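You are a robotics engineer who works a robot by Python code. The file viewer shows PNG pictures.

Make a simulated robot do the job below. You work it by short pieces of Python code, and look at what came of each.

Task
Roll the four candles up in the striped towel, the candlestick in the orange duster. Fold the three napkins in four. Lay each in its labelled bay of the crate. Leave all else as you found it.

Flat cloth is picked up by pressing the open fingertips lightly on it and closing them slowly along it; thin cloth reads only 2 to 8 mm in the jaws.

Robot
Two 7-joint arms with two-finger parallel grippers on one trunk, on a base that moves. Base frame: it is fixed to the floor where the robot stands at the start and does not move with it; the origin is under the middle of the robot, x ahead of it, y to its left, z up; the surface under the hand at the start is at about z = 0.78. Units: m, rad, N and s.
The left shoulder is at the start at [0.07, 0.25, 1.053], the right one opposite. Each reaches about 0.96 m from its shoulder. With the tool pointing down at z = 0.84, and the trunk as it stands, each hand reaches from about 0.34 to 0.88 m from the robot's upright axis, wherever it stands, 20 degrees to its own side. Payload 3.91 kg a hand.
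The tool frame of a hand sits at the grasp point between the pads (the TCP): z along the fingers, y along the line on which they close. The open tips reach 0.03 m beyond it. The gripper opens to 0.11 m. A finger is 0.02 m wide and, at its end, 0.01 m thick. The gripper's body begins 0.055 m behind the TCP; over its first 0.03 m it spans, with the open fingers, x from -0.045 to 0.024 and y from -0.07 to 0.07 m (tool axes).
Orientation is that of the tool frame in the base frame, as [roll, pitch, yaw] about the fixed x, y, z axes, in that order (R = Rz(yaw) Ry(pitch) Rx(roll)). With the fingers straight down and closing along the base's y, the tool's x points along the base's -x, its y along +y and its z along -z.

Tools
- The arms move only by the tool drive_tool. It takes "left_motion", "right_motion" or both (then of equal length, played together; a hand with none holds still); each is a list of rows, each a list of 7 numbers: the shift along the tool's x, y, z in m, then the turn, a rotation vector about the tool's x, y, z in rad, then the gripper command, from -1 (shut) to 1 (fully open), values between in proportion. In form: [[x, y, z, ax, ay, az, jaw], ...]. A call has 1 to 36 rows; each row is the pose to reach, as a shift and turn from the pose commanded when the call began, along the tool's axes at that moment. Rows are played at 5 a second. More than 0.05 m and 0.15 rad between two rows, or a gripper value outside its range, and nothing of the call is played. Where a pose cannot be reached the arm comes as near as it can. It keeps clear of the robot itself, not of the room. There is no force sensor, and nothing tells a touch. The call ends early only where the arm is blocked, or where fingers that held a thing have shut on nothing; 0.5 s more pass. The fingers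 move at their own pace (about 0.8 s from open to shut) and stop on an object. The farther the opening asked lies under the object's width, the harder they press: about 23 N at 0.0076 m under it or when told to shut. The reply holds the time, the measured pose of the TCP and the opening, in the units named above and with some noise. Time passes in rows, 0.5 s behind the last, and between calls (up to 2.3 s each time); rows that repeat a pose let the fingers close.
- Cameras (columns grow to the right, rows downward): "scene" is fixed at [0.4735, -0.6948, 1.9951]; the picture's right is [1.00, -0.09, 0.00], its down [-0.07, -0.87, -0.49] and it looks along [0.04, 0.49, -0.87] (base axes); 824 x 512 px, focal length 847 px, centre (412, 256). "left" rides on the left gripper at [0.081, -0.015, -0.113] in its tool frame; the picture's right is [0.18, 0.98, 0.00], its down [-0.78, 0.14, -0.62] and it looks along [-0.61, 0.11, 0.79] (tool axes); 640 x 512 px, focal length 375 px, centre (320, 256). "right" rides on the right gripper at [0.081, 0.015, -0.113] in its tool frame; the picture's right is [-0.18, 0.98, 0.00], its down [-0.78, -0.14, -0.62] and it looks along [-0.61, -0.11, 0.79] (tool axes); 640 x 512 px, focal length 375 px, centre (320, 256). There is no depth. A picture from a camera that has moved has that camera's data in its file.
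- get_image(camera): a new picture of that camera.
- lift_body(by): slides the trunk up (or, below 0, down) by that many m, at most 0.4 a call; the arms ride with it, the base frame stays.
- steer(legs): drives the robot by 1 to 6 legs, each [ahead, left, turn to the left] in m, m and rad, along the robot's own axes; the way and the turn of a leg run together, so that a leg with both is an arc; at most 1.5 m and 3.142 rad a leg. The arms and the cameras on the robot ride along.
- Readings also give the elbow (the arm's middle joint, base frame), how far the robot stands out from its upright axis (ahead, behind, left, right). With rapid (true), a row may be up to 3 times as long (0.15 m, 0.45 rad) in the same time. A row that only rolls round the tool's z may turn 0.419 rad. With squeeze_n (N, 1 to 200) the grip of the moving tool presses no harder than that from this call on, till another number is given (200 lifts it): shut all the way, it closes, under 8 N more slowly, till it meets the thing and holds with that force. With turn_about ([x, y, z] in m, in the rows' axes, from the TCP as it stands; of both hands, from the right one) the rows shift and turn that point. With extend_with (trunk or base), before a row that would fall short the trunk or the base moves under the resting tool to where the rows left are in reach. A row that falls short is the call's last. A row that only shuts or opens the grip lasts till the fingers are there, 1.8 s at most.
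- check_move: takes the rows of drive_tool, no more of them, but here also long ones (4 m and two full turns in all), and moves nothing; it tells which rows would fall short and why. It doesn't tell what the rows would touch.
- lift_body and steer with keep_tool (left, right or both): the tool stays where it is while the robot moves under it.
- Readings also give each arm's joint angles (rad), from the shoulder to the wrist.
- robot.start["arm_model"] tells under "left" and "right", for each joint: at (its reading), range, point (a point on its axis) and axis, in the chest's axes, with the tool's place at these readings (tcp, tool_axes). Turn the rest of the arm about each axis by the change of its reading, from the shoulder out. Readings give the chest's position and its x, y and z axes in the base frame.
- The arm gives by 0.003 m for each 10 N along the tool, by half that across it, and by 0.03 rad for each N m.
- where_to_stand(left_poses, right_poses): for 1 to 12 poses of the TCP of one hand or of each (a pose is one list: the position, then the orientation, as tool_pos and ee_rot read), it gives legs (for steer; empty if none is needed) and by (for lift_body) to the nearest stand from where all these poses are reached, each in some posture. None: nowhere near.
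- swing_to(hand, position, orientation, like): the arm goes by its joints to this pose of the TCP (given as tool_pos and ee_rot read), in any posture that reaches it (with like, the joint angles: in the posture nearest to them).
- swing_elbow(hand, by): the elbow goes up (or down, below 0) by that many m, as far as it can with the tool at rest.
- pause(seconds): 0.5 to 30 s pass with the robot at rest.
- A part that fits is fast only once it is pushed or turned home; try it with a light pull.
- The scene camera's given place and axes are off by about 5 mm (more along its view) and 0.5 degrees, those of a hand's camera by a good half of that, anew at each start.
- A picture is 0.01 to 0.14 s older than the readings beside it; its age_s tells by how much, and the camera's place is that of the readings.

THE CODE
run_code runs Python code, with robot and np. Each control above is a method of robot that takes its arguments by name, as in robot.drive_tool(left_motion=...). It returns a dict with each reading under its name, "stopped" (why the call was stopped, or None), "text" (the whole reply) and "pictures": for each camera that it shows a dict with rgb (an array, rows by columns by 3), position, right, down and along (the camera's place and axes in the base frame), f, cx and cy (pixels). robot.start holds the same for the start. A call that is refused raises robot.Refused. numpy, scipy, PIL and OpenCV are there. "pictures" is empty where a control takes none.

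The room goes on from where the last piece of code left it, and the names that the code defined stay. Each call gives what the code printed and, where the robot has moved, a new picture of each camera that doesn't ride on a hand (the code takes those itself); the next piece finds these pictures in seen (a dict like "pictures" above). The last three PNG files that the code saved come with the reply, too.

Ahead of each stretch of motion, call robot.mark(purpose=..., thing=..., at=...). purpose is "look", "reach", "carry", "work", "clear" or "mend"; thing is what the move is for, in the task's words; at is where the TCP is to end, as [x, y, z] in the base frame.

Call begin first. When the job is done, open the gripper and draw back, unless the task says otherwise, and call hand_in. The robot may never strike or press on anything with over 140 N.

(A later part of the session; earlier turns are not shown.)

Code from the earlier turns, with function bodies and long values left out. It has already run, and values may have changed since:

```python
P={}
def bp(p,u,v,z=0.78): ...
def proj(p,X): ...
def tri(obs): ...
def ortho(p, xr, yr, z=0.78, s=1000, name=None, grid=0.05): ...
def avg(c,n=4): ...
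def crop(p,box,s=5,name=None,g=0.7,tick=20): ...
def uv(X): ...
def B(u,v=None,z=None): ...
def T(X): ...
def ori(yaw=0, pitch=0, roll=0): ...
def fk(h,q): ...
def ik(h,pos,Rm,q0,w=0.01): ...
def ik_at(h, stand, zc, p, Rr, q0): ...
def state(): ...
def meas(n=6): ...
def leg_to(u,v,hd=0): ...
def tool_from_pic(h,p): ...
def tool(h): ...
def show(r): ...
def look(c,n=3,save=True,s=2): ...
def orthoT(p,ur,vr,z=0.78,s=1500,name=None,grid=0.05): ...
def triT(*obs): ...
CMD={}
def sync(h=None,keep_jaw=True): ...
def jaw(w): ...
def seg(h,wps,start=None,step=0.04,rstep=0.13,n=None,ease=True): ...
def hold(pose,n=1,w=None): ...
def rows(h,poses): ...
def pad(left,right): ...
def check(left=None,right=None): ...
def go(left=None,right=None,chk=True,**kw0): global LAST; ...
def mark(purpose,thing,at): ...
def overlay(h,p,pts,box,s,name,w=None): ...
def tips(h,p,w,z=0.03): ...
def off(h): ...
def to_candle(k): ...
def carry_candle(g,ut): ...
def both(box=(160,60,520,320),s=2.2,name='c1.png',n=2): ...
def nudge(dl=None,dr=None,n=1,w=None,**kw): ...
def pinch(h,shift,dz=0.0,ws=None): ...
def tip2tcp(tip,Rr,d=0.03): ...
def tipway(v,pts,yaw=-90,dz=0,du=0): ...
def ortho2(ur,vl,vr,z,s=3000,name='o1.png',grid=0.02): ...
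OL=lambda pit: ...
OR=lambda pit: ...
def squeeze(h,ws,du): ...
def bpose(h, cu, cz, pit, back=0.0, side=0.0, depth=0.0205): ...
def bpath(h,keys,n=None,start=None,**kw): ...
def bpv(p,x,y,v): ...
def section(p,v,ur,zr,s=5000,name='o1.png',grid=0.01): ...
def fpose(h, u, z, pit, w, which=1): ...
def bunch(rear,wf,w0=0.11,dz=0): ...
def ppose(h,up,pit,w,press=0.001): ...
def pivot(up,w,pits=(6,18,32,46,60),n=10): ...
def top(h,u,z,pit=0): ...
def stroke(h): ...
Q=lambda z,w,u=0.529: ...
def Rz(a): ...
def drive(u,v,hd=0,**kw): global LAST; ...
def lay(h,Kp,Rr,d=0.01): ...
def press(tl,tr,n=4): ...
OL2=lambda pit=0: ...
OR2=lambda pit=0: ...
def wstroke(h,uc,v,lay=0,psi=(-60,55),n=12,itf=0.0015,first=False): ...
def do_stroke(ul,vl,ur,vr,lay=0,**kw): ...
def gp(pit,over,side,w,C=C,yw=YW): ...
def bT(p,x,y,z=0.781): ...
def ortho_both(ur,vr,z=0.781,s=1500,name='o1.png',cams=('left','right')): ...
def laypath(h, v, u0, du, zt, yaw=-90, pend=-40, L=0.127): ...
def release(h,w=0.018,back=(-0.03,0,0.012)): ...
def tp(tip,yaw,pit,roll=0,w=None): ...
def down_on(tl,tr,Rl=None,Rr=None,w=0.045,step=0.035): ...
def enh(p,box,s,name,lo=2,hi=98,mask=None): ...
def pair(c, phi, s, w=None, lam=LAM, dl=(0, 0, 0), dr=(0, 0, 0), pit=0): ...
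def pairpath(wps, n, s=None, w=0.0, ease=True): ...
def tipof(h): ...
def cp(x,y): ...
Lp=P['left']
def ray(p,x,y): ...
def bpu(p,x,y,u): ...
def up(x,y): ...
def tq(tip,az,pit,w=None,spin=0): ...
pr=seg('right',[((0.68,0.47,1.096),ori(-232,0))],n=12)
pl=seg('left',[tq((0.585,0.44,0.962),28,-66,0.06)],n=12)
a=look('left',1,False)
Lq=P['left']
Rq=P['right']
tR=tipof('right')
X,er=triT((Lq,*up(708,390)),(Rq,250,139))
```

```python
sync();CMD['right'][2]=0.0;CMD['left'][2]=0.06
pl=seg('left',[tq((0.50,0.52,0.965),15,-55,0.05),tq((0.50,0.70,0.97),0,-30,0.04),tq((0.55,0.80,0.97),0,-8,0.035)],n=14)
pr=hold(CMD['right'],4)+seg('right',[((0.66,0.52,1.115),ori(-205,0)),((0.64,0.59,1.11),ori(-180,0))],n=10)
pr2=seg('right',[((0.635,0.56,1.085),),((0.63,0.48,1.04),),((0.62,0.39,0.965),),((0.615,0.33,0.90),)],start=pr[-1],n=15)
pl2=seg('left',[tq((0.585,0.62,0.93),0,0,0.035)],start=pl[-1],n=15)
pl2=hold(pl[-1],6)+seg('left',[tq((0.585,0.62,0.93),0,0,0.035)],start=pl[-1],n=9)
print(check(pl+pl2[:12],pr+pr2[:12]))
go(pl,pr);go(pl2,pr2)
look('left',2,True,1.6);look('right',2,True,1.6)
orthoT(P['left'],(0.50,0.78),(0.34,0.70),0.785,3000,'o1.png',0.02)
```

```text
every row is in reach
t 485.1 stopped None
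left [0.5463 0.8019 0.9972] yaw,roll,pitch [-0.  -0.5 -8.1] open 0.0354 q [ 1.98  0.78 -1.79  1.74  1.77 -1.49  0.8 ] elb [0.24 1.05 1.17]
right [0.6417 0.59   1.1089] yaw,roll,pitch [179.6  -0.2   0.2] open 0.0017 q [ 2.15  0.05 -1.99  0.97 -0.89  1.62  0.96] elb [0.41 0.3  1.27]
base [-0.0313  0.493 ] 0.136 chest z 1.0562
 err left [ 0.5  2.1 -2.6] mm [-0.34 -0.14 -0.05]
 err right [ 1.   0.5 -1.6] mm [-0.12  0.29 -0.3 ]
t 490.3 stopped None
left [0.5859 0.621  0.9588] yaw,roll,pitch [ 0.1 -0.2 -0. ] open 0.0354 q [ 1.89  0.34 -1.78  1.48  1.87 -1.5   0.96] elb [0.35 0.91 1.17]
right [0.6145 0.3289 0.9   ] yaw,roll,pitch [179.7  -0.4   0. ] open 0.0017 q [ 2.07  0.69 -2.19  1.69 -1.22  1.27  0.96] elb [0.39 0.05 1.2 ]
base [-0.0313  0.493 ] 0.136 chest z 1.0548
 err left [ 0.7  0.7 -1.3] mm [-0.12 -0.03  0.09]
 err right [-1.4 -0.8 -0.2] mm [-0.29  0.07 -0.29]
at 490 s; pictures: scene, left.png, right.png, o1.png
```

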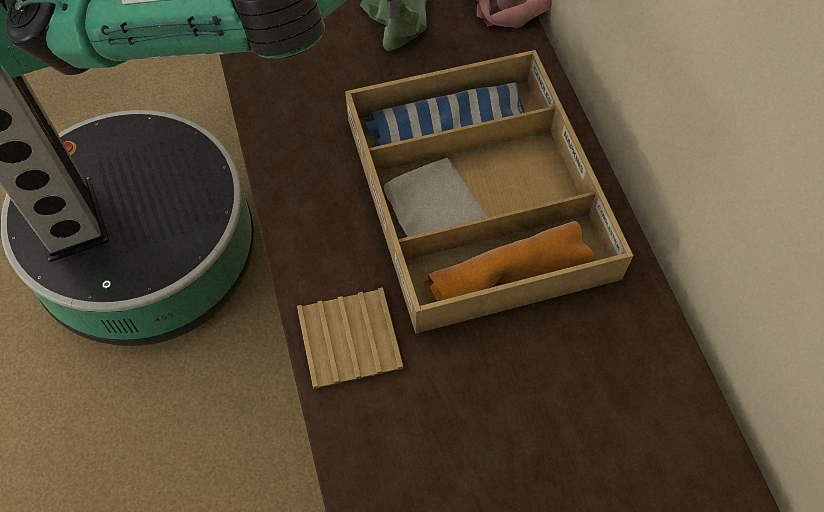

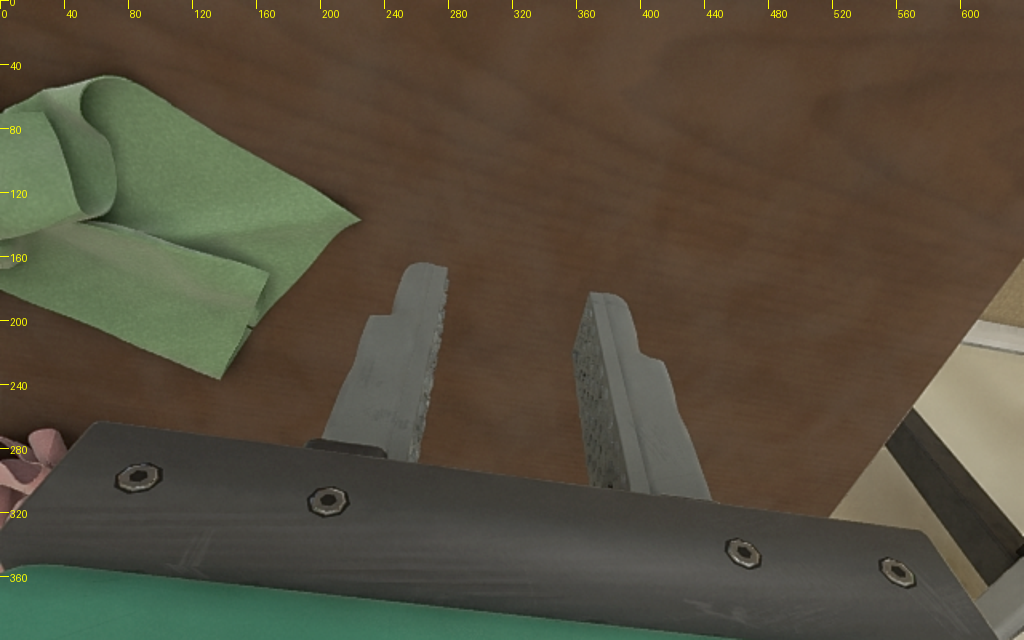

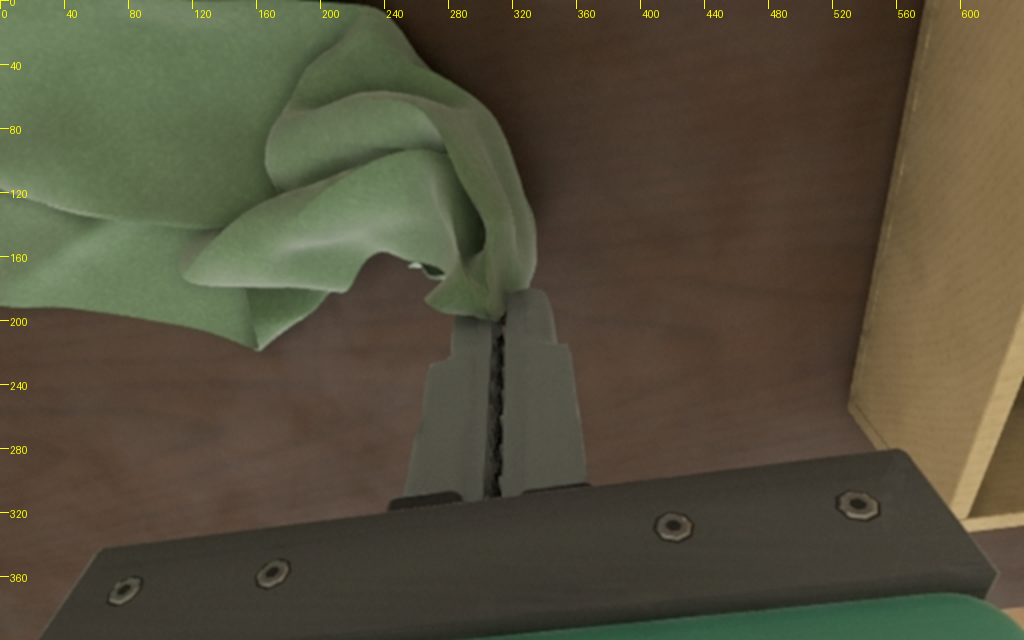

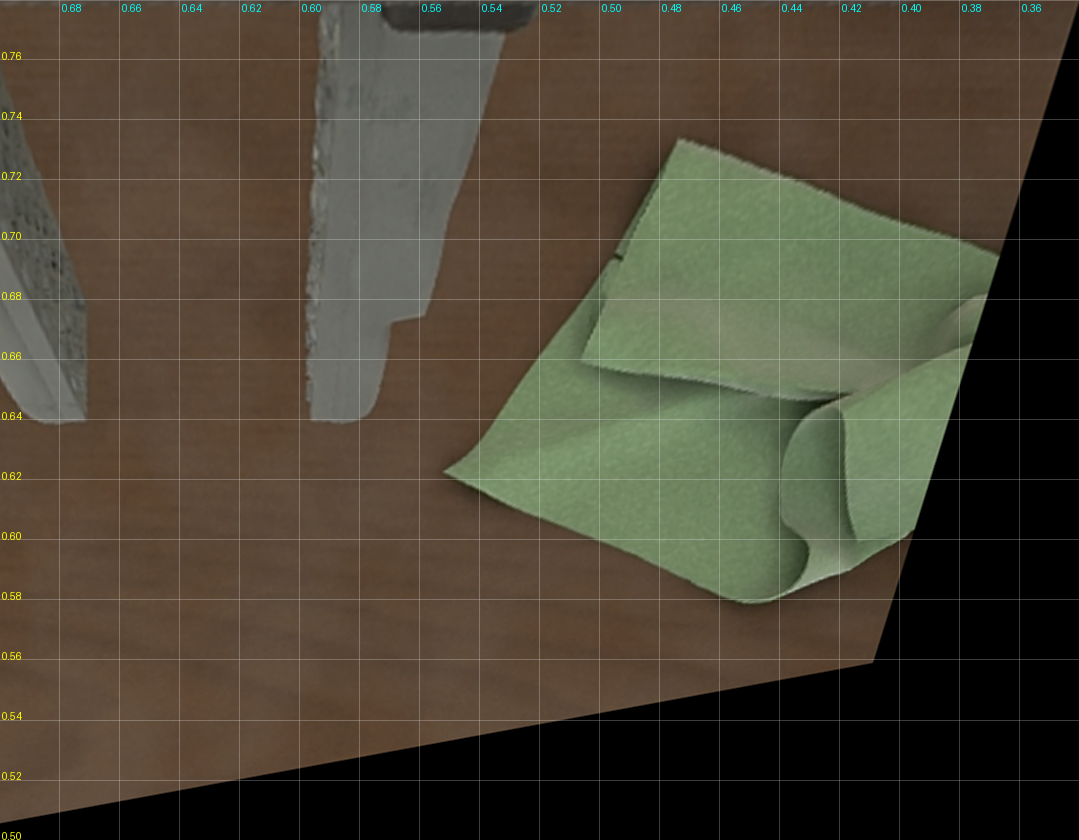

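```python
sync();CMD['right'][2]=0.0;CMD['left'][2]=0.035
pr=seg('right',[((0.60,0.27,0.84),ori(-180,0),0.0)],n=5)
pr+=hold(pr[-1],1,0.02)+hold(pr[-1],1,0.035)
pr+=seg('right',[((0.595,0.255,0.90),ori(-170),0.035),((0.57,0.22,0.96),ori(-110),0.035)],start=pr[-1],n=11)
pl=seg('left',[((0.66,0.55,0.92),ori(-60),0.032),((0.715,0.47,0.865),ori(-110),0.030)],n=18)
print(check(pl,pr))
go(pl,pr)
look('left',3,True,1.6)
orthoT(P['left'],(0.56,0.78),(0.30,0.58),0.79,3600,'o1.png',0.02)
look('scene',3,False);crop(P['scene'],(320,0,500,100),6,'scene.png',g=0.8,tick=20)
```

```text
every row is in reach
t 495.3 stopped None
left [0.7142 0.4718 0.8663] yaw,roll,pitch [-110.3   -0.1    0.1] open 0.0293 q [ 1.61 -0.27 -1.69  0.5   1.7  -1.54 -1.29] elb [0.4  0.68 1.07]
right [0.5709 0.22   0.9606] yaw,roll,pitch [-109.8    0.2    0.1] open 0.0348 q [ 2.11  1.03 -2.01  1.82 -1.3   1.53 -0.36] elb [ 0.31 -0.05  1.16]
base [-0.0313  0.493 ] 0.136 chest z 1.0557
 err left [-1.   0.9  1.1] mm [-0.05  0.22 -0.28]
 err right [-0.1 -0.2  0.2] mm [0.4  0.2  0.25]
at 495 s; pictures: scene, left.png, o1.png, scene.png
```

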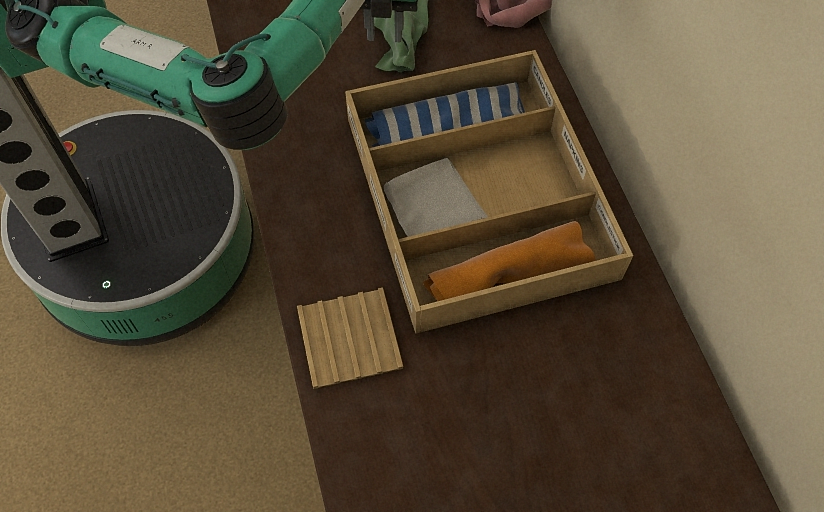

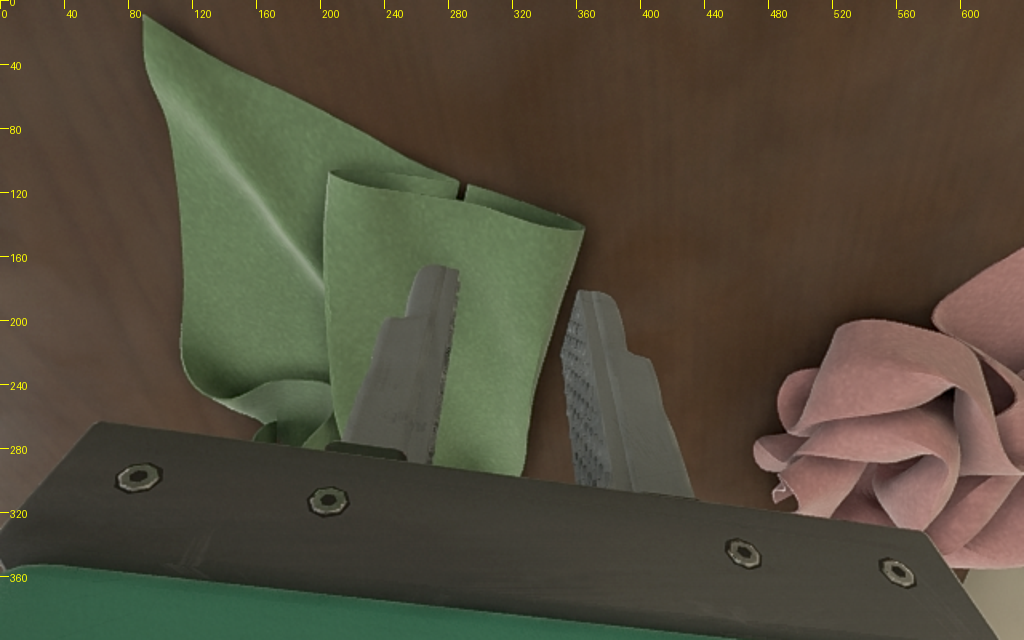

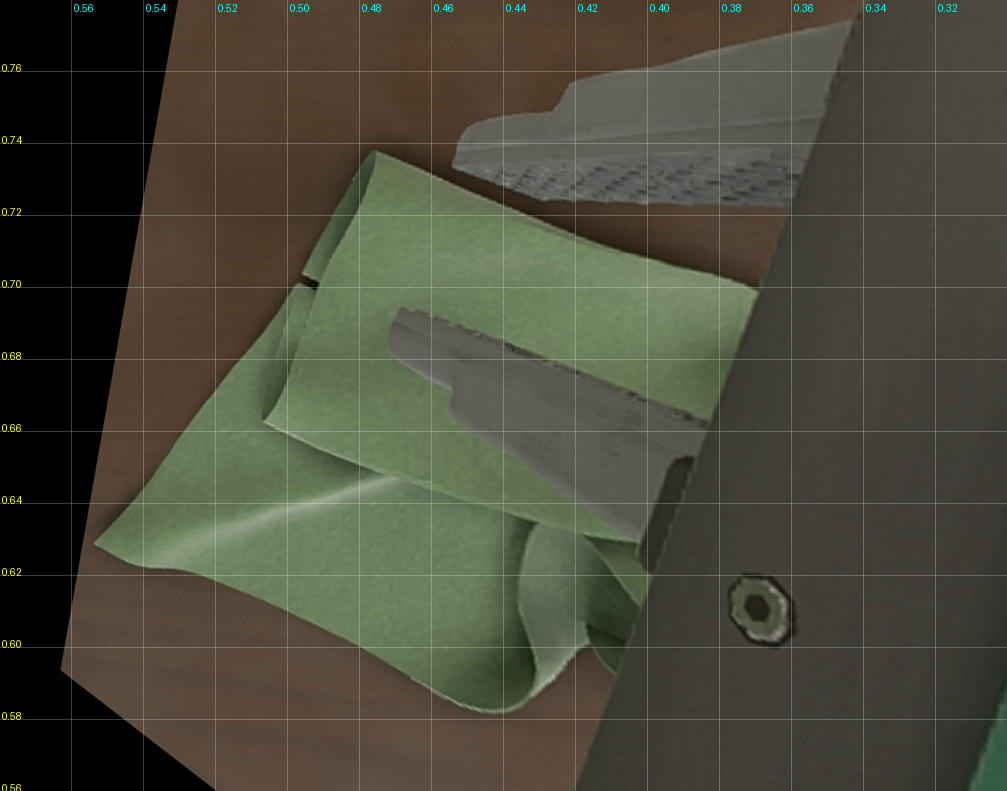

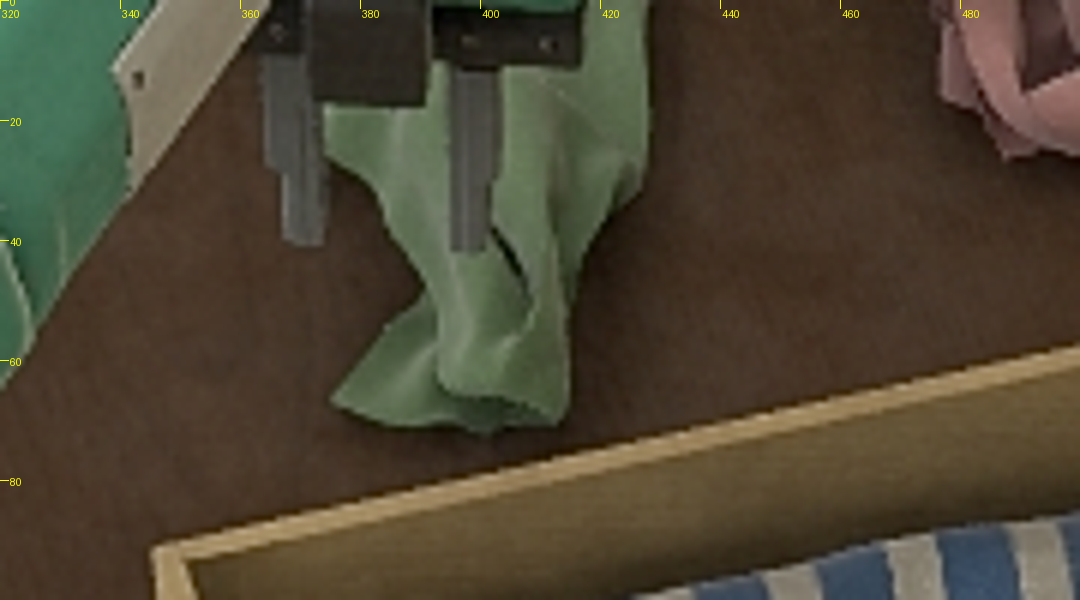

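```python
import inspect
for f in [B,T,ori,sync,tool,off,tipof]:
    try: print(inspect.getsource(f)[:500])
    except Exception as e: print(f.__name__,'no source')
print(CMD)
look('scene',3,True,1.6);look('left',4,True,2);look('right',4,True,2)
```

```text
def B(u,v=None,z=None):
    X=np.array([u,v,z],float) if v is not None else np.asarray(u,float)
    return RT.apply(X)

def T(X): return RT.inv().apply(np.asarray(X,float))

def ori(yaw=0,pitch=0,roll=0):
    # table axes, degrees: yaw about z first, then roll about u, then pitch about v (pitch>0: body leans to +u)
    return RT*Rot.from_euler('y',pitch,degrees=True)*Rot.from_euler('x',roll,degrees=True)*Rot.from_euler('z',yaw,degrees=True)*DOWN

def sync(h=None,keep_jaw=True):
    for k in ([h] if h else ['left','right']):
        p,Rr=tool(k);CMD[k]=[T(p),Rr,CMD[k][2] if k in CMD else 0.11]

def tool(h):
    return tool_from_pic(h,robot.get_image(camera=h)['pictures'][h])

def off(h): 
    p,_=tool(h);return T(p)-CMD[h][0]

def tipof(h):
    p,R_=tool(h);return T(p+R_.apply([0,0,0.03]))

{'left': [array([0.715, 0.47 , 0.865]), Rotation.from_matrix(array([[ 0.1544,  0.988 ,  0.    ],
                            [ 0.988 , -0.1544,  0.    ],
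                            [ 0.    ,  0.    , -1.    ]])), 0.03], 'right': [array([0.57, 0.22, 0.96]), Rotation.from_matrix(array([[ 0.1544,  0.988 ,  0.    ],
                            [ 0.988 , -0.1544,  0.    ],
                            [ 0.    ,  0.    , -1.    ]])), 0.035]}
at 495 s; pictures: scene.png, left.png, right.png
```

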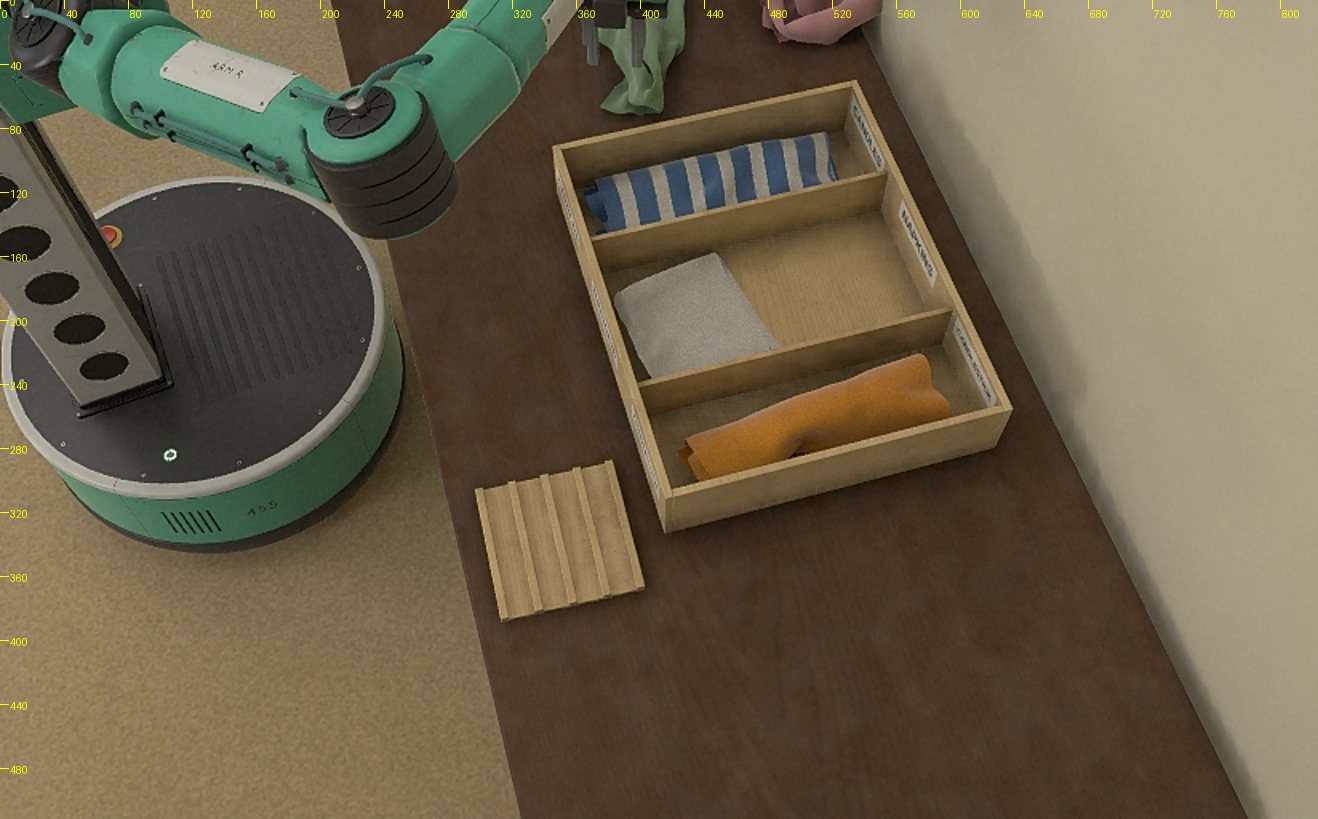

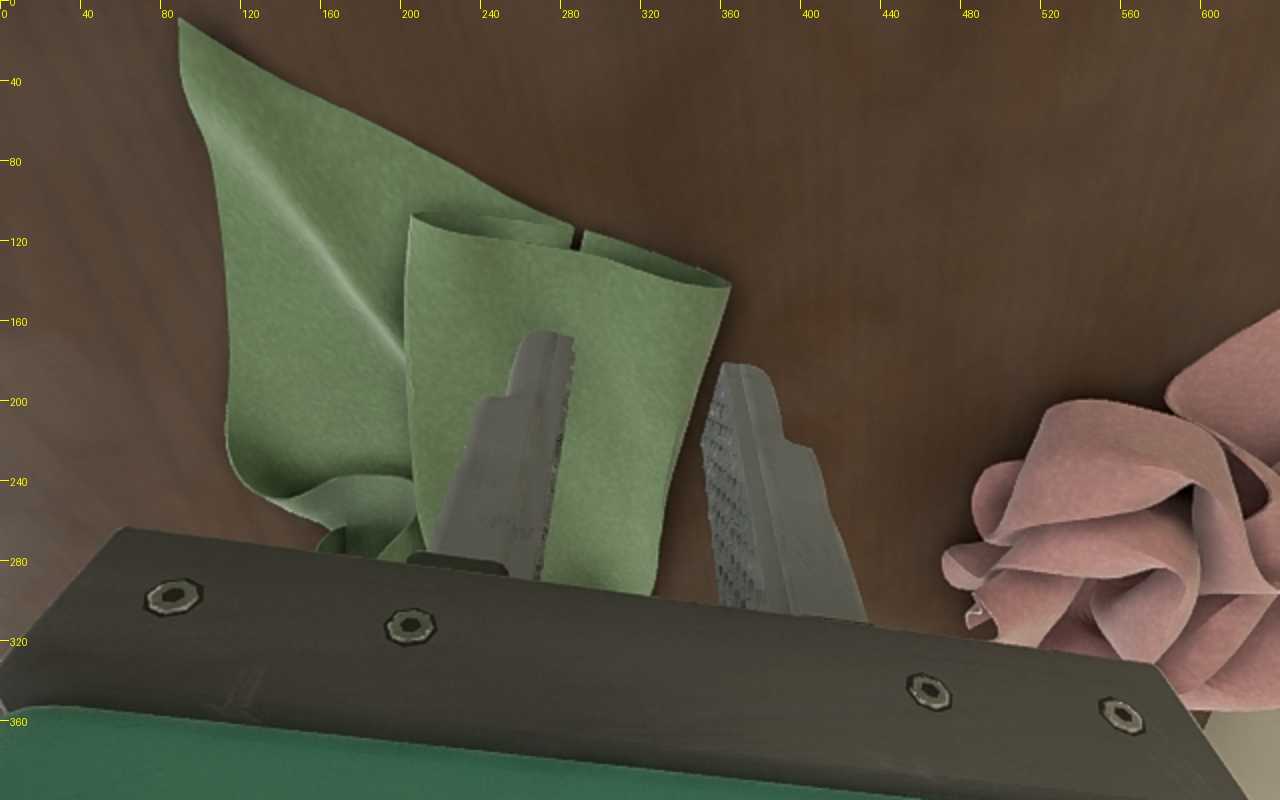

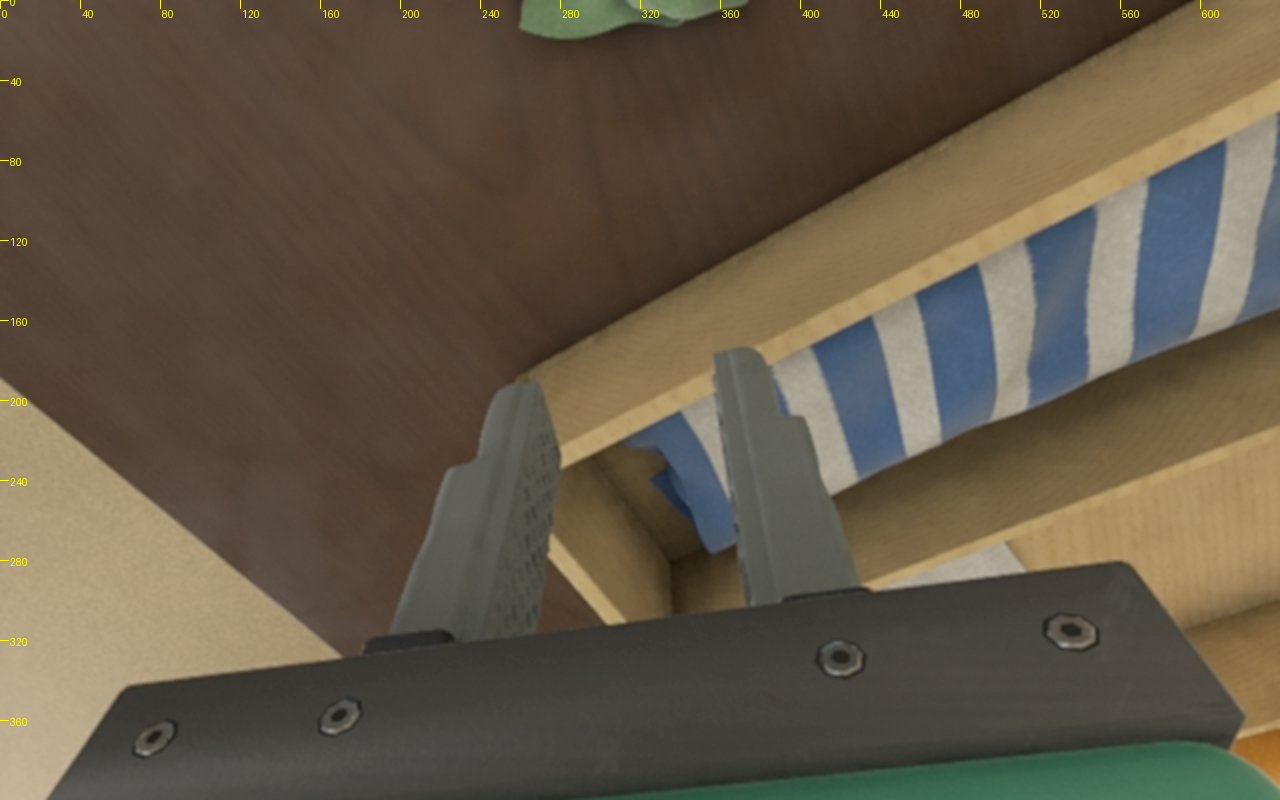

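```python
p=look('left',6,False)
crop(p,(180,80,390,200),6,'a.png',g=0.6,tick=10)
crop(P['scene'],(340,0,560,100),6,'b.png',g=0.7,tick=10)
for nm,xy,z in [('C',(89,9),0.781),('f1',(287,114),0.781),('f2',(206,107),0.79),('f3',(365,143),0.783),('D?',(292,115),0.781),('B1',(113,220),0.781),('B2',(135,249),0.785)]:
    print(nm,bT(p,*xy,z).round(3))
print(T(p['position']))
```

```text
C [0.719 0.423 0.781]
f1 [0.782 0.35  0.781]
f2 [0.749 0.37  0.79 ]
f3 [0.816 0.322 0.783]
D? [0.785 0.349 0.781]
B1 [0.654 0.33  0.781]
B2 [0.656 0.308 0.785]
[0.7284 0.5521 0.9787]
at 495 s; pictures: a.png, b.png
```

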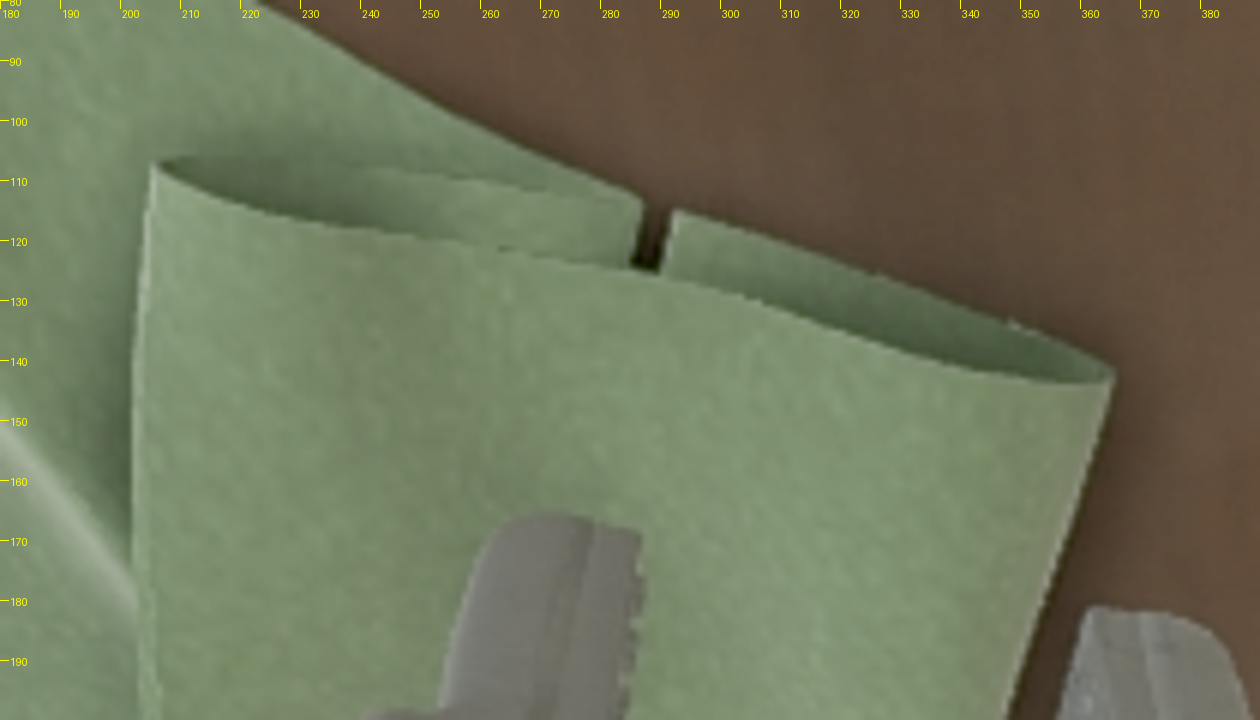

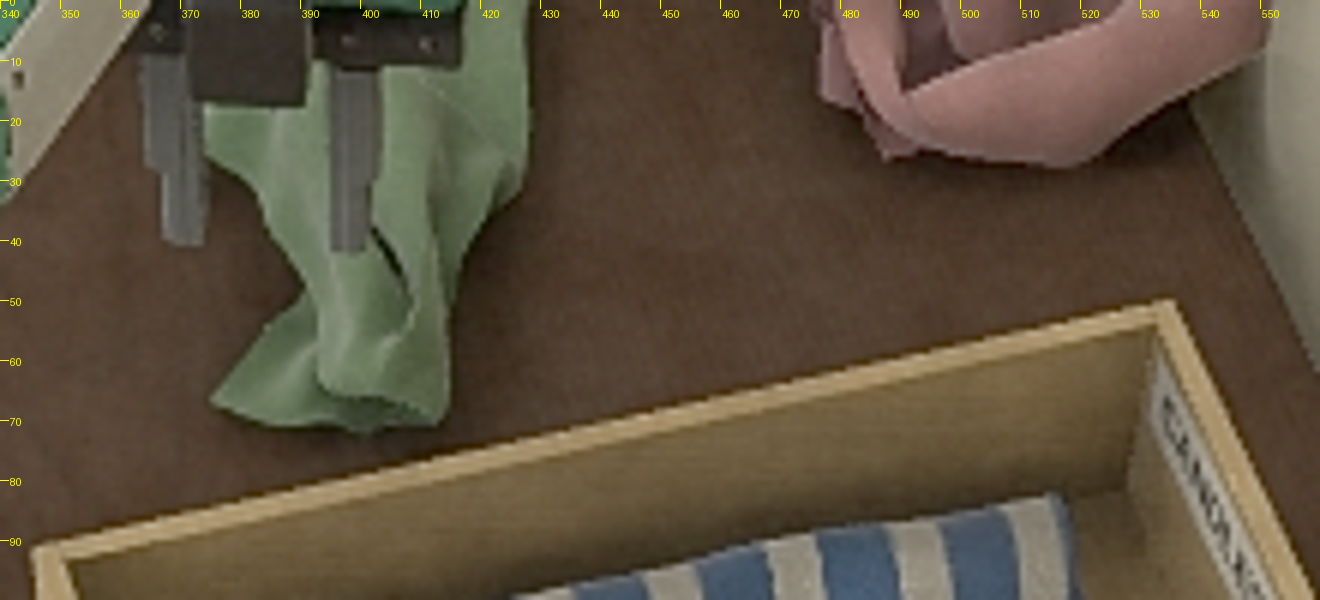

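```python
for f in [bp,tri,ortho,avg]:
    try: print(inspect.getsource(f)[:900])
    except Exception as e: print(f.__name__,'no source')
def rayT(p,x,y):
    d=np.array(p['along'])+np.array(p['right'])*(x-p['cx'])/p['f']+np.array(p['down'])*(y-p['cy'])/p['f']
    return T(p['position']),T(d)
def bT(p,x,y,z=0.781):
    o,d=rayT(p,x,y);return o+d*(z-o[2])/d[2]
def bpv(p,x,y,v):
    o,d=rayT(p,x,y);return o+d*(v-o[1])/d[1]
def bpu(p,x,y,u):
    o,d=rayT(p,x,y);return o+d*(u-o[0])/d[0]
def triT(*obs):
    A=np.zeros((3,3));b=np.zeros(3);L=[]
    for p,x,y in obs:
        o,d=rayT(p,x,y);d=d/np.linalg.norm(d);M=np.eye(3)-np.outer(d,d);A+=M;b+=M@o;L.append((o,M))
    X=np.linalg.solve(A,b);return X,[float(np.linalg.norm(M@(X-o))) for o,M in L]
def projT(p,X): return proj(p,B(X))
for nm,xy,z in [('C',(89,9),0.781),('f1',(287,114),0.781),('f2',(206,107),0.79),('f3',(365,143),0.783),('D?',(292,115),0.781),('B1',(113,220),0.781),('B2',(135,249),0.785),('f3b',(328,297),0.783)]:
    print(nm,bT(p,*xy,z).round(3))
s_=P['scene']
for nm,xy in [('A',(375,67)),('B?',(374,24)),('P',(413,70)),('x',(427,32))]: print(nm,bT(s_,*xy,0.783).round(3))
print('A r',bT(P['right'],260,15,0.783).round(3))
```

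```text
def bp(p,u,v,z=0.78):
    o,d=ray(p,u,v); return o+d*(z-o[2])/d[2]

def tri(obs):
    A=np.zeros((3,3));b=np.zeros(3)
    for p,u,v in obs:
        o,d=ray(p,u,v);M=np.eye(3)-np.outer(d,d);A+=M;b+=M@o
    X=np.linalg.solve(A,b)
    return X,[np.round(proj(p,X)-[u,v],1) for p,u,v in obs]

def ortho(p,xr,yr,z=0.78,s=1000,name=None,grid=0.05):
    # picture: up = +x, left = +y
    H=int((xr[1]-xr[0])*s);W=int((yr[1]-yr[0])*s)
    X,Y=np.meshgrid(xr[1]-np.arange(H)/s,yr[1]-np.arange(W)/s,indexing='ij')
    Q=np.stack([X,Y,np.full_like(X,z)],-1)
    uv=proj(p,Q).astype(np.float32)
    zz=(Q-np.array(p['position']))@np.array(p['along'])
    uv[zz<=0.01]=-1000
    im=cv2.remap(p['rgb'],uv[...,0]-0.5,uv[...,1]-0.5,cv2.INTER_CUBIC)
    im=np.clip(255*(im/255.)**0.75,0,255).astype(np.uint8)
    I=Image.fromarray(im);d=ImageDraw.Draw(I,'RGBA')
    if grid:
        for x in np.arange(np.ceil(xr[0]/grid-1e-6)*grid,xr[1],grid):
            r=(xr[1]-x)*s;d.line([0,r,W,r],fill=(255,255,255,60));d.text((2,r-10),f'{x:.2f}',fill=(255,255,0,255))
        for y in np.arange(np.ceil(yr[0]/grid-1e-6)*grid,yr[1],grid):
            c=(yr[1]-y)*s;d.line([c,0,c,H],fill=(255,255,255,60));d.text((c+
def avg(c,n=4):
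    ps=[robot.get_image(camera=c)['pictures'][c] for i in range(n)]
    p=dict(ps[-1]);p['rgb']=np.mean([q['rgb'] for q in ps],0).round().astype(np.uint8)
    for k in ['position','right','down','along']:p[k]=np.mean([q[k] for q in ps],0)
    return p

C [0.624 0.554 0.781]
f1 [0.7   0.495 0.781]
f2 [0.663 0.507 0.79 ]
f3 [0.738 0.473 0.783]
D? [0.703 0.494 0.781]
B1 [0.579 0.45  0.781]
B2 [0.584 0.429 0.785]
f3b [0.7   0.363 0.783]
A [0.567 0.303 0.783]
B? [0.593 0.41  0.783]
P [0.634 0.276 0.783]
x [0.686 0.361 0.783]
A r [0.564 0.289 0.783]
at 495 s; pictures: none, as the robot has not moved
```

```python
C_=np.array([0.624,0.554]);e1=np.array([0.79,-0.613]);n1=np.array([0.613,0.79])
t=C_+0.018*e1-0.010*n1
mark('mend','green napkin',[t[0],t[1],0.8115])
pl=seg('left',[([0.665,0.51,0.862],ori(-65),0.03),([t[0],t[1],0.835],ori(-38),0.03)],step=0.03,rstep=0.14)
go(pl)
p=look('left',3,False)
crop(p,(160,40,520,300),3,'a.png',g=0.7,tick=20)
print(tipof('left'))
```

```text
t 498.6 stopped None
left [0.6323 0.5354 0.8355] yaw,roll,pitch [-38.1  -0.1  -0.1] open 0.0293 q [ 1.66  0.1  -1.8   1.21  1.73 -1.4   0.29] elb [0.4  0.82 1.09]
right [0.571  0.2197 0.9605] yaw,roll,pitch [-109.8    0.4    0.2] open 0.0348 q [ 2.11  1.03 -2.01  1.82 -1.3   1.53 -0.36] elb [ 0.31 -0.05  1.16]
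base [-0.0313  0.493 ] 0.136 chest z 1.0555
 err left [-0.   0.2  0.4] mm [ 0.01 -0.08 -0.12]
 err right [ 0.1 -0.5  0.1] mm [0.42 0.2  0.24]
[0.6321 0.5352 0.8054]
at 499 s; pictures: scene, a.png
```

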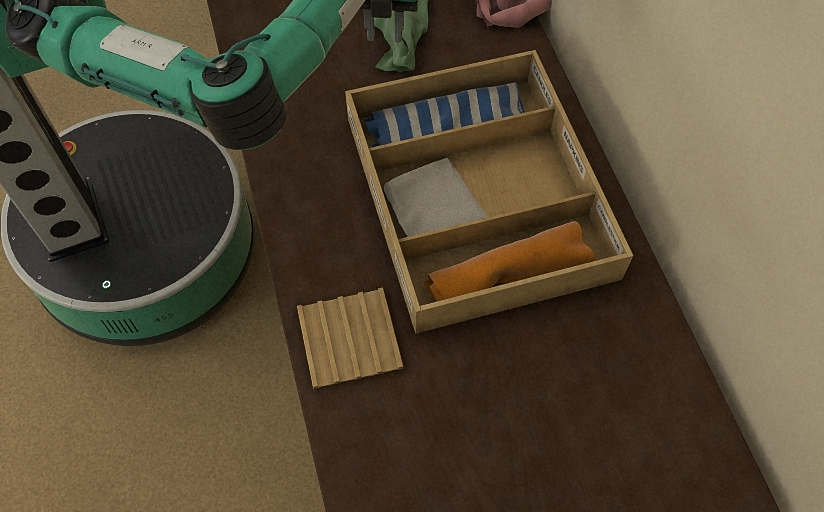

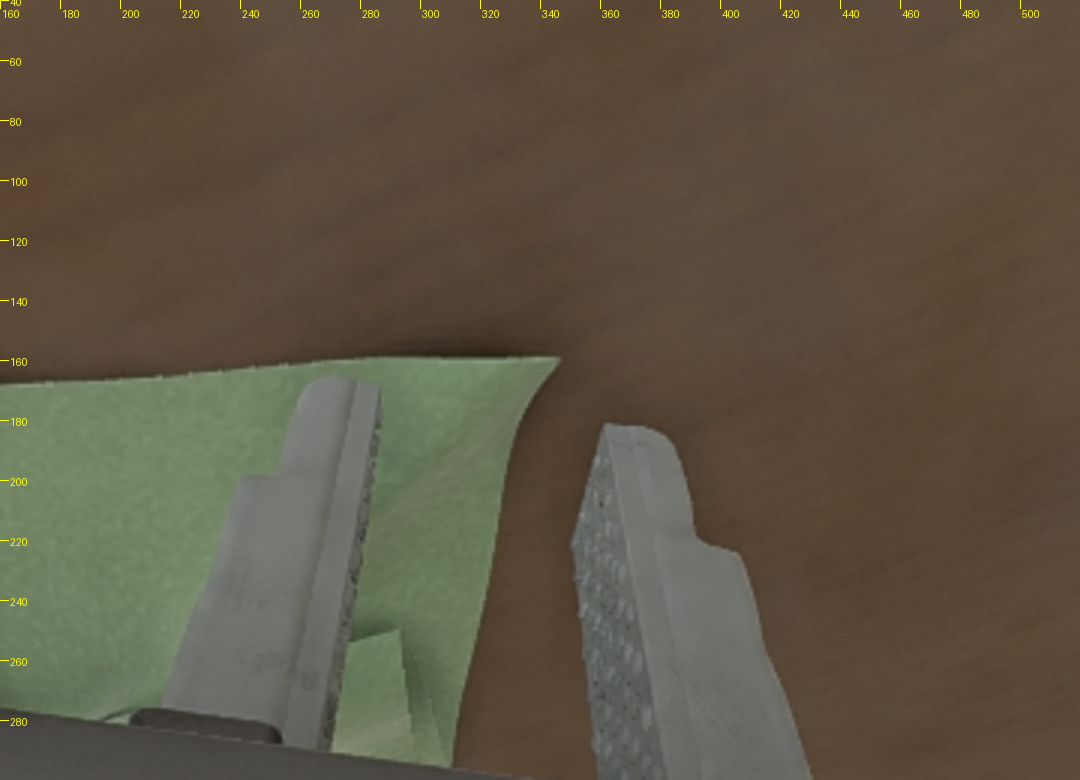

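```python
for z in (0.781,0.787,0.792):
    print(z,[bT(p,*xy,z).round(4)[:2] for xy in [(347,159),(330,190),(322,235),(260,161)]])
# where fingers would land
R_=ori(-38)
for s in (-1,1):
    for x in (-0.01,0.01):
        X=np.array([t[0],t[1],0.783])+T(R_.apply([x,s*0.015,0]));print(s,x,X.round(3),projT(p,X).round(0))
```

```text
0.781 [array([0.6292, 0.5509]), array([0.6399, 0.5364]), array([0.6622, 0.5203]), array([0.6109, 0.5141])]
0.787 [array([0.6266, 0.5517]), array([0.637 , 0.5378]), array([0.6585, 0.5222]), array([0.609 , 0.5163])]
0.792 [array([0.6245, 0.5523]), array([0.6346, 0.5389]), array([0.6554, 0.5238]), array([0.6075, 0.518 ])]
-1 -0.01 [0.631 0.517 0.783] [287. 194.]
-1 0.01 [0.615 0.529 0.783] [292. 156.]
1 -0.01 [0.649 0.541 0.783] [346. 203.]
1 0.01 [0.633 0.553 0.783] [355. 166.]
at 499 s; pictures: none, as the robot has not moved
```

```python
t=t+0.003*e1-0.001*n1
pl=seg('left',[([t[0],t[1],0.8115],ori(-38),0.03)],n=4,ease=False)
go(pl)
e=np.mean([off('left')[2] for i in range(2)]);print('e',e)
go(pinch('left',[-0.013*n1[0],-0.013*n1[1],0],dz=e-0.0016))
p=look('left',3,False)
crop(p,(160,40,520,300),3,'a.png',g=0.7,tick=20)
```

```text
t 499.7 stopped None
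left [0.633  0.5325 0.8148] yaw,roll,pitch [-38.1  -0.2  -0.2] open 0.0293 q [ 1.63  0.08 -1.8   1.19  1.71 -1.37  0.28] elb [0.4  0.82 1.08]
right [0.5702 0.2199 0.9614] yaw,roll,pitch [-109.8    0.3    0.1] open 0.0348 q [ 2.11  1.03 -2.01  1.82 -1.3   1.53 -0.36] elb [ 0.31 -0.05  1.16]
base [-0.0313  0.493 ] 0.136 chest z 1.0556
 err left [-0.8 -0.3  3. ] mm [-0.09 -0.17 -0.18]
 err right [-0.5 -0.3  0.6] mm [0.41 0.17 0.25]
e 0.0029822059131591194
t 501.1 stopped None
left [0.6266 0.5238 0.815 ] yaw,roll,pitch [-38.2  -0.2  -0.2] open 0.0041 q [ 1.63  0.08 -1.8   1.21  1.7  -1.37  0.31] elb [0.4  0.82 1.07]
right [0.5709 0.2199 0.9606] yaw,roll,pitch [-109.8    0.3    0.1] open 0.0348 q [ 2.11  1.03 -2.01  1.82 -1.3   1.53 -0.36] elb [ 0.31 -0.05  1.16]
base [-0.0313  0.493 ] 0.136 chest z 1.0556
 err left [0.  0.3 1.8] mm [-0.16 -0.18 -0.27]
 err right [-0.  -0.5  0.2] mm [0.41 0.19 0.24]
at 501 s; pictures: scene, a.png
```

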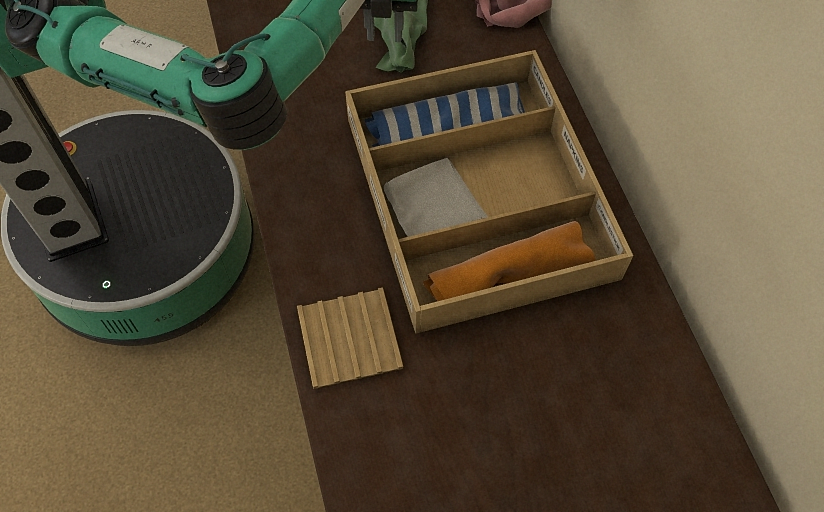

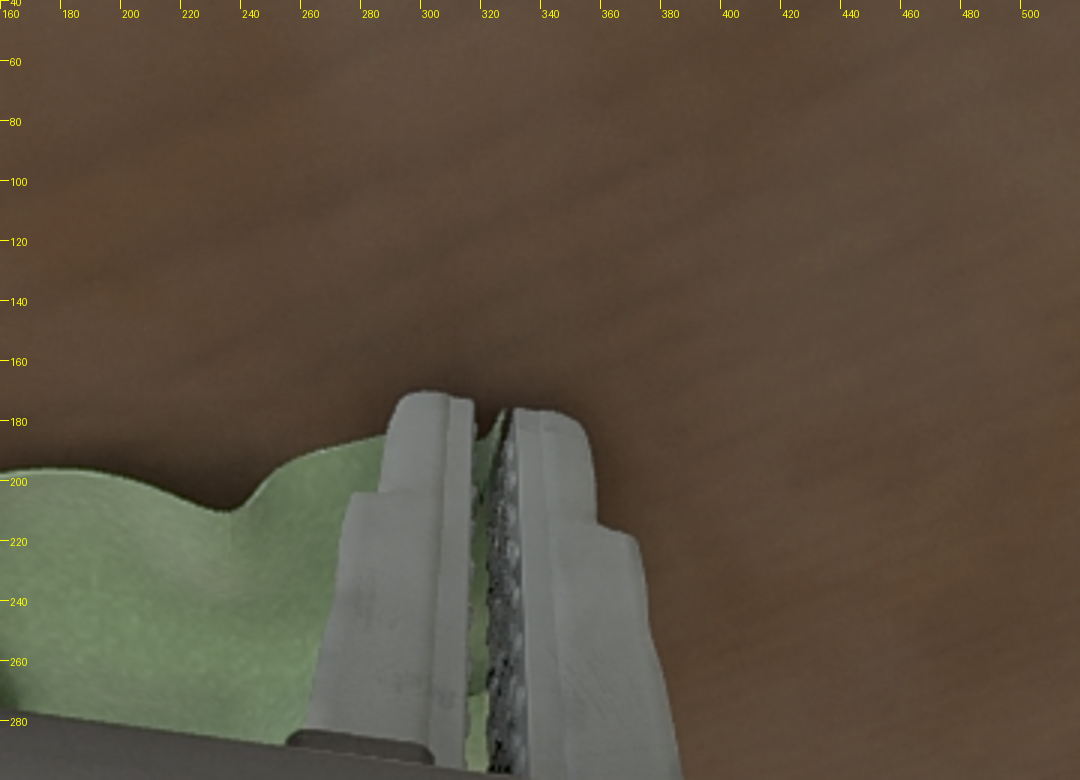

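```python
mark('mend','green napkin',[0.45,0.63,0.85])
N=14
pl=seg('left',[([0.60,0.54,0.89],ori(-36),0),([0.53,0.585,0.925],ori(-32),0),([0.45,0.63,0.855],ori(-30),0)],n=N)
pr=seg('right',[([0.66,0.30,0.96],ori(-75),0.03),([0.72,0.44,0.93],ori(-30),0.03)],n=N)
go(pl,pr)
both((0,0,640,360),1.2,'c1.png')
orthoT(P['right'],(0.42,0.85),(0.25,0.72),0.781,2000,'o1.png')
```

```text
t 505.0 stopped None
left [0.4503 0.6303 0.8546] yaw,roll,pitch [-30.1  -0.2   0. ] open 0.0017 q [ 1.76  0.51 -1.82  1.98  1.66 -1.36  0.78] elb [0.33 0.98 1.12]
right [0.721  0.4394 0.9309] yaw,roll,pitch [-30.   -0.2  -0.1] open 0.0319 q [ 1.81  0.38 -1.84  1.13 -1.3   1.51 -1.77] elb [0.46 0.18 1.14]
base [-0.0313  0.493 ] 0.136 chest z 1.0563
 err left [ 0.2  0.5 -0.3] mm [-0.15  0.01 -0.17]
 err right [ 0.7 -0.8  0.4] mm [-0.12 -0.09  0.05]
at 505 s; pictures: scene, c1.png, o1.png
```

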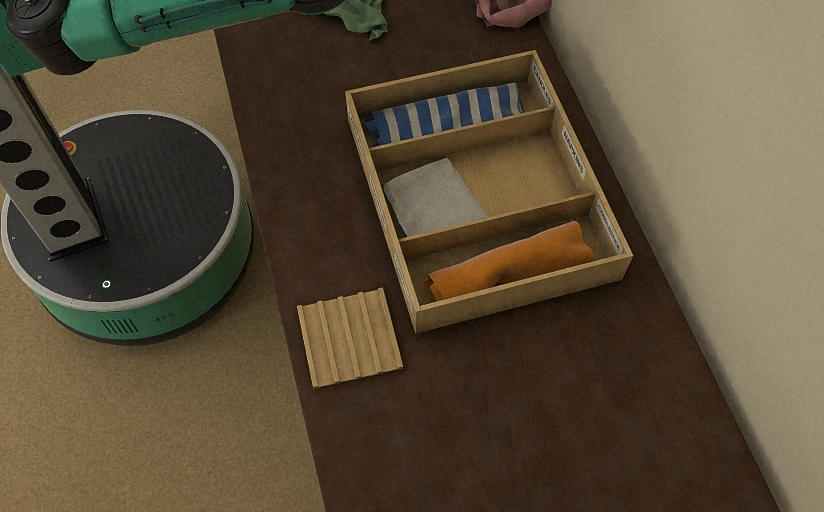

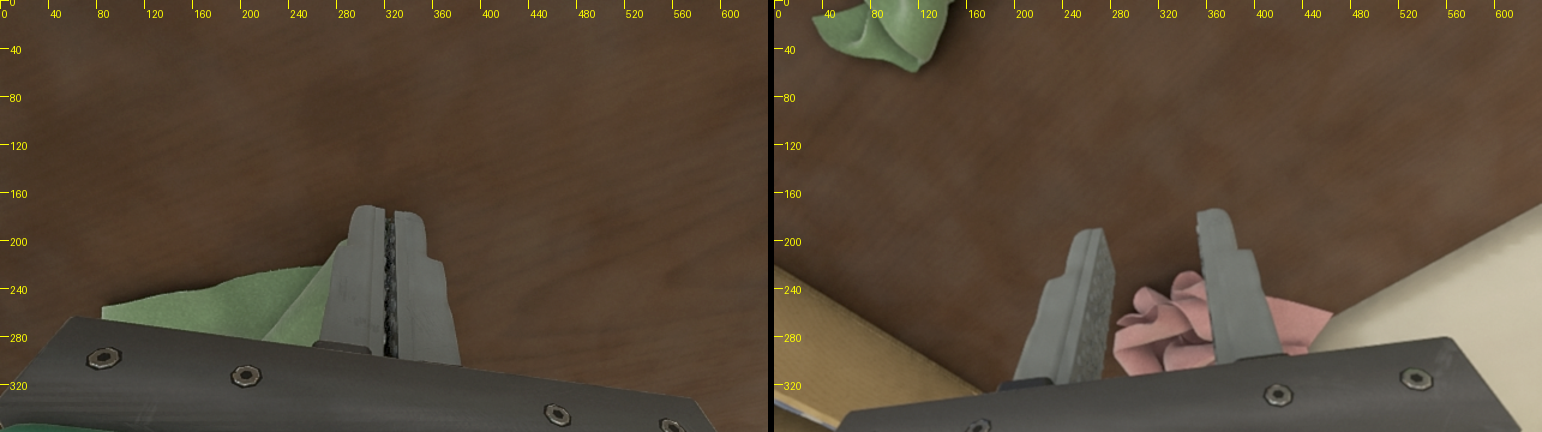

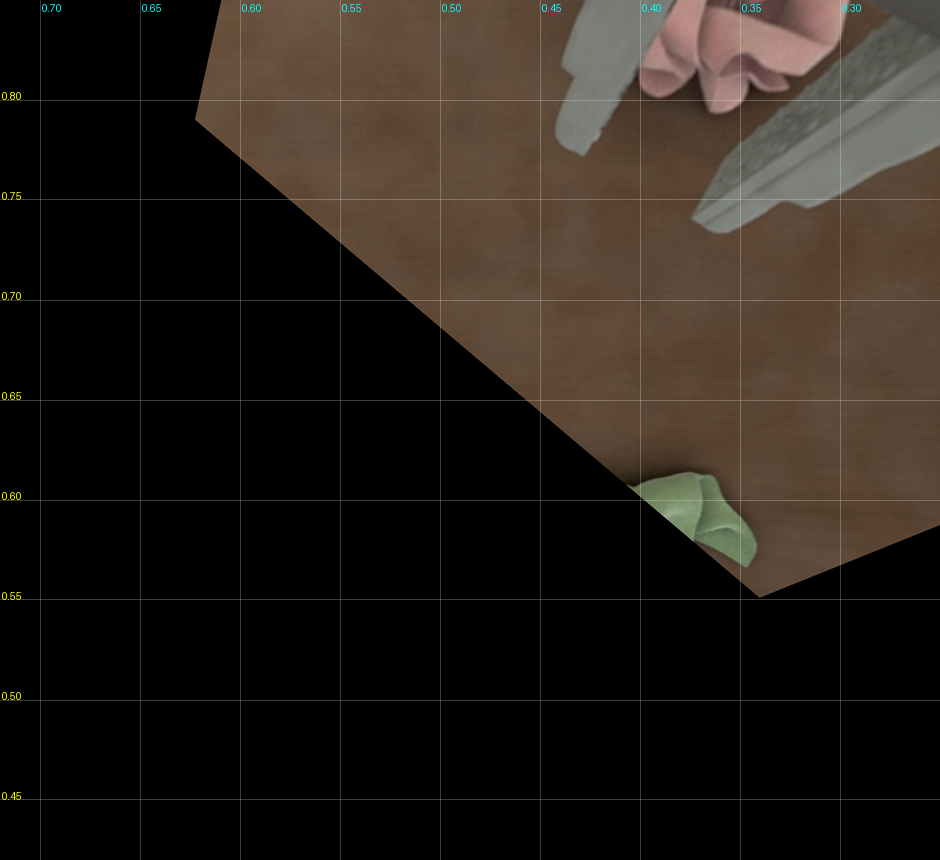

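```python
p=look('left',5,False)
crop(p,(60,140,420,320),3.5,'a.png',g=0.6,tick=20)
s_=look('scene',4,False)
crop(s_,(260,0,460,70),6,'b.png',g=0.7,tick=10)
print([bT(p,*xy).round(3) for xy in [(85,255),(265,221),(290,200)]])
print([bT(s_,*xy,0.785).round(3) for xy in [(328,12),(350,32),(368,39),(387,30),(382,0)]])
```

```text
[array([0.458, 0.469, 0.781]), array([0.474, 0.587, 0.781]), array([0.466, 0.606, 0.781])]
[array([0.514, 0.464, 0.785]), array([0.543, 0.401, 0.785]), array([0.572, 0.373, 0.785]), array([0.613, 0.386, 0.785]), array([0.624, 0.467, 0.785])]
at 505 s; pictures: a.png, b.png
```

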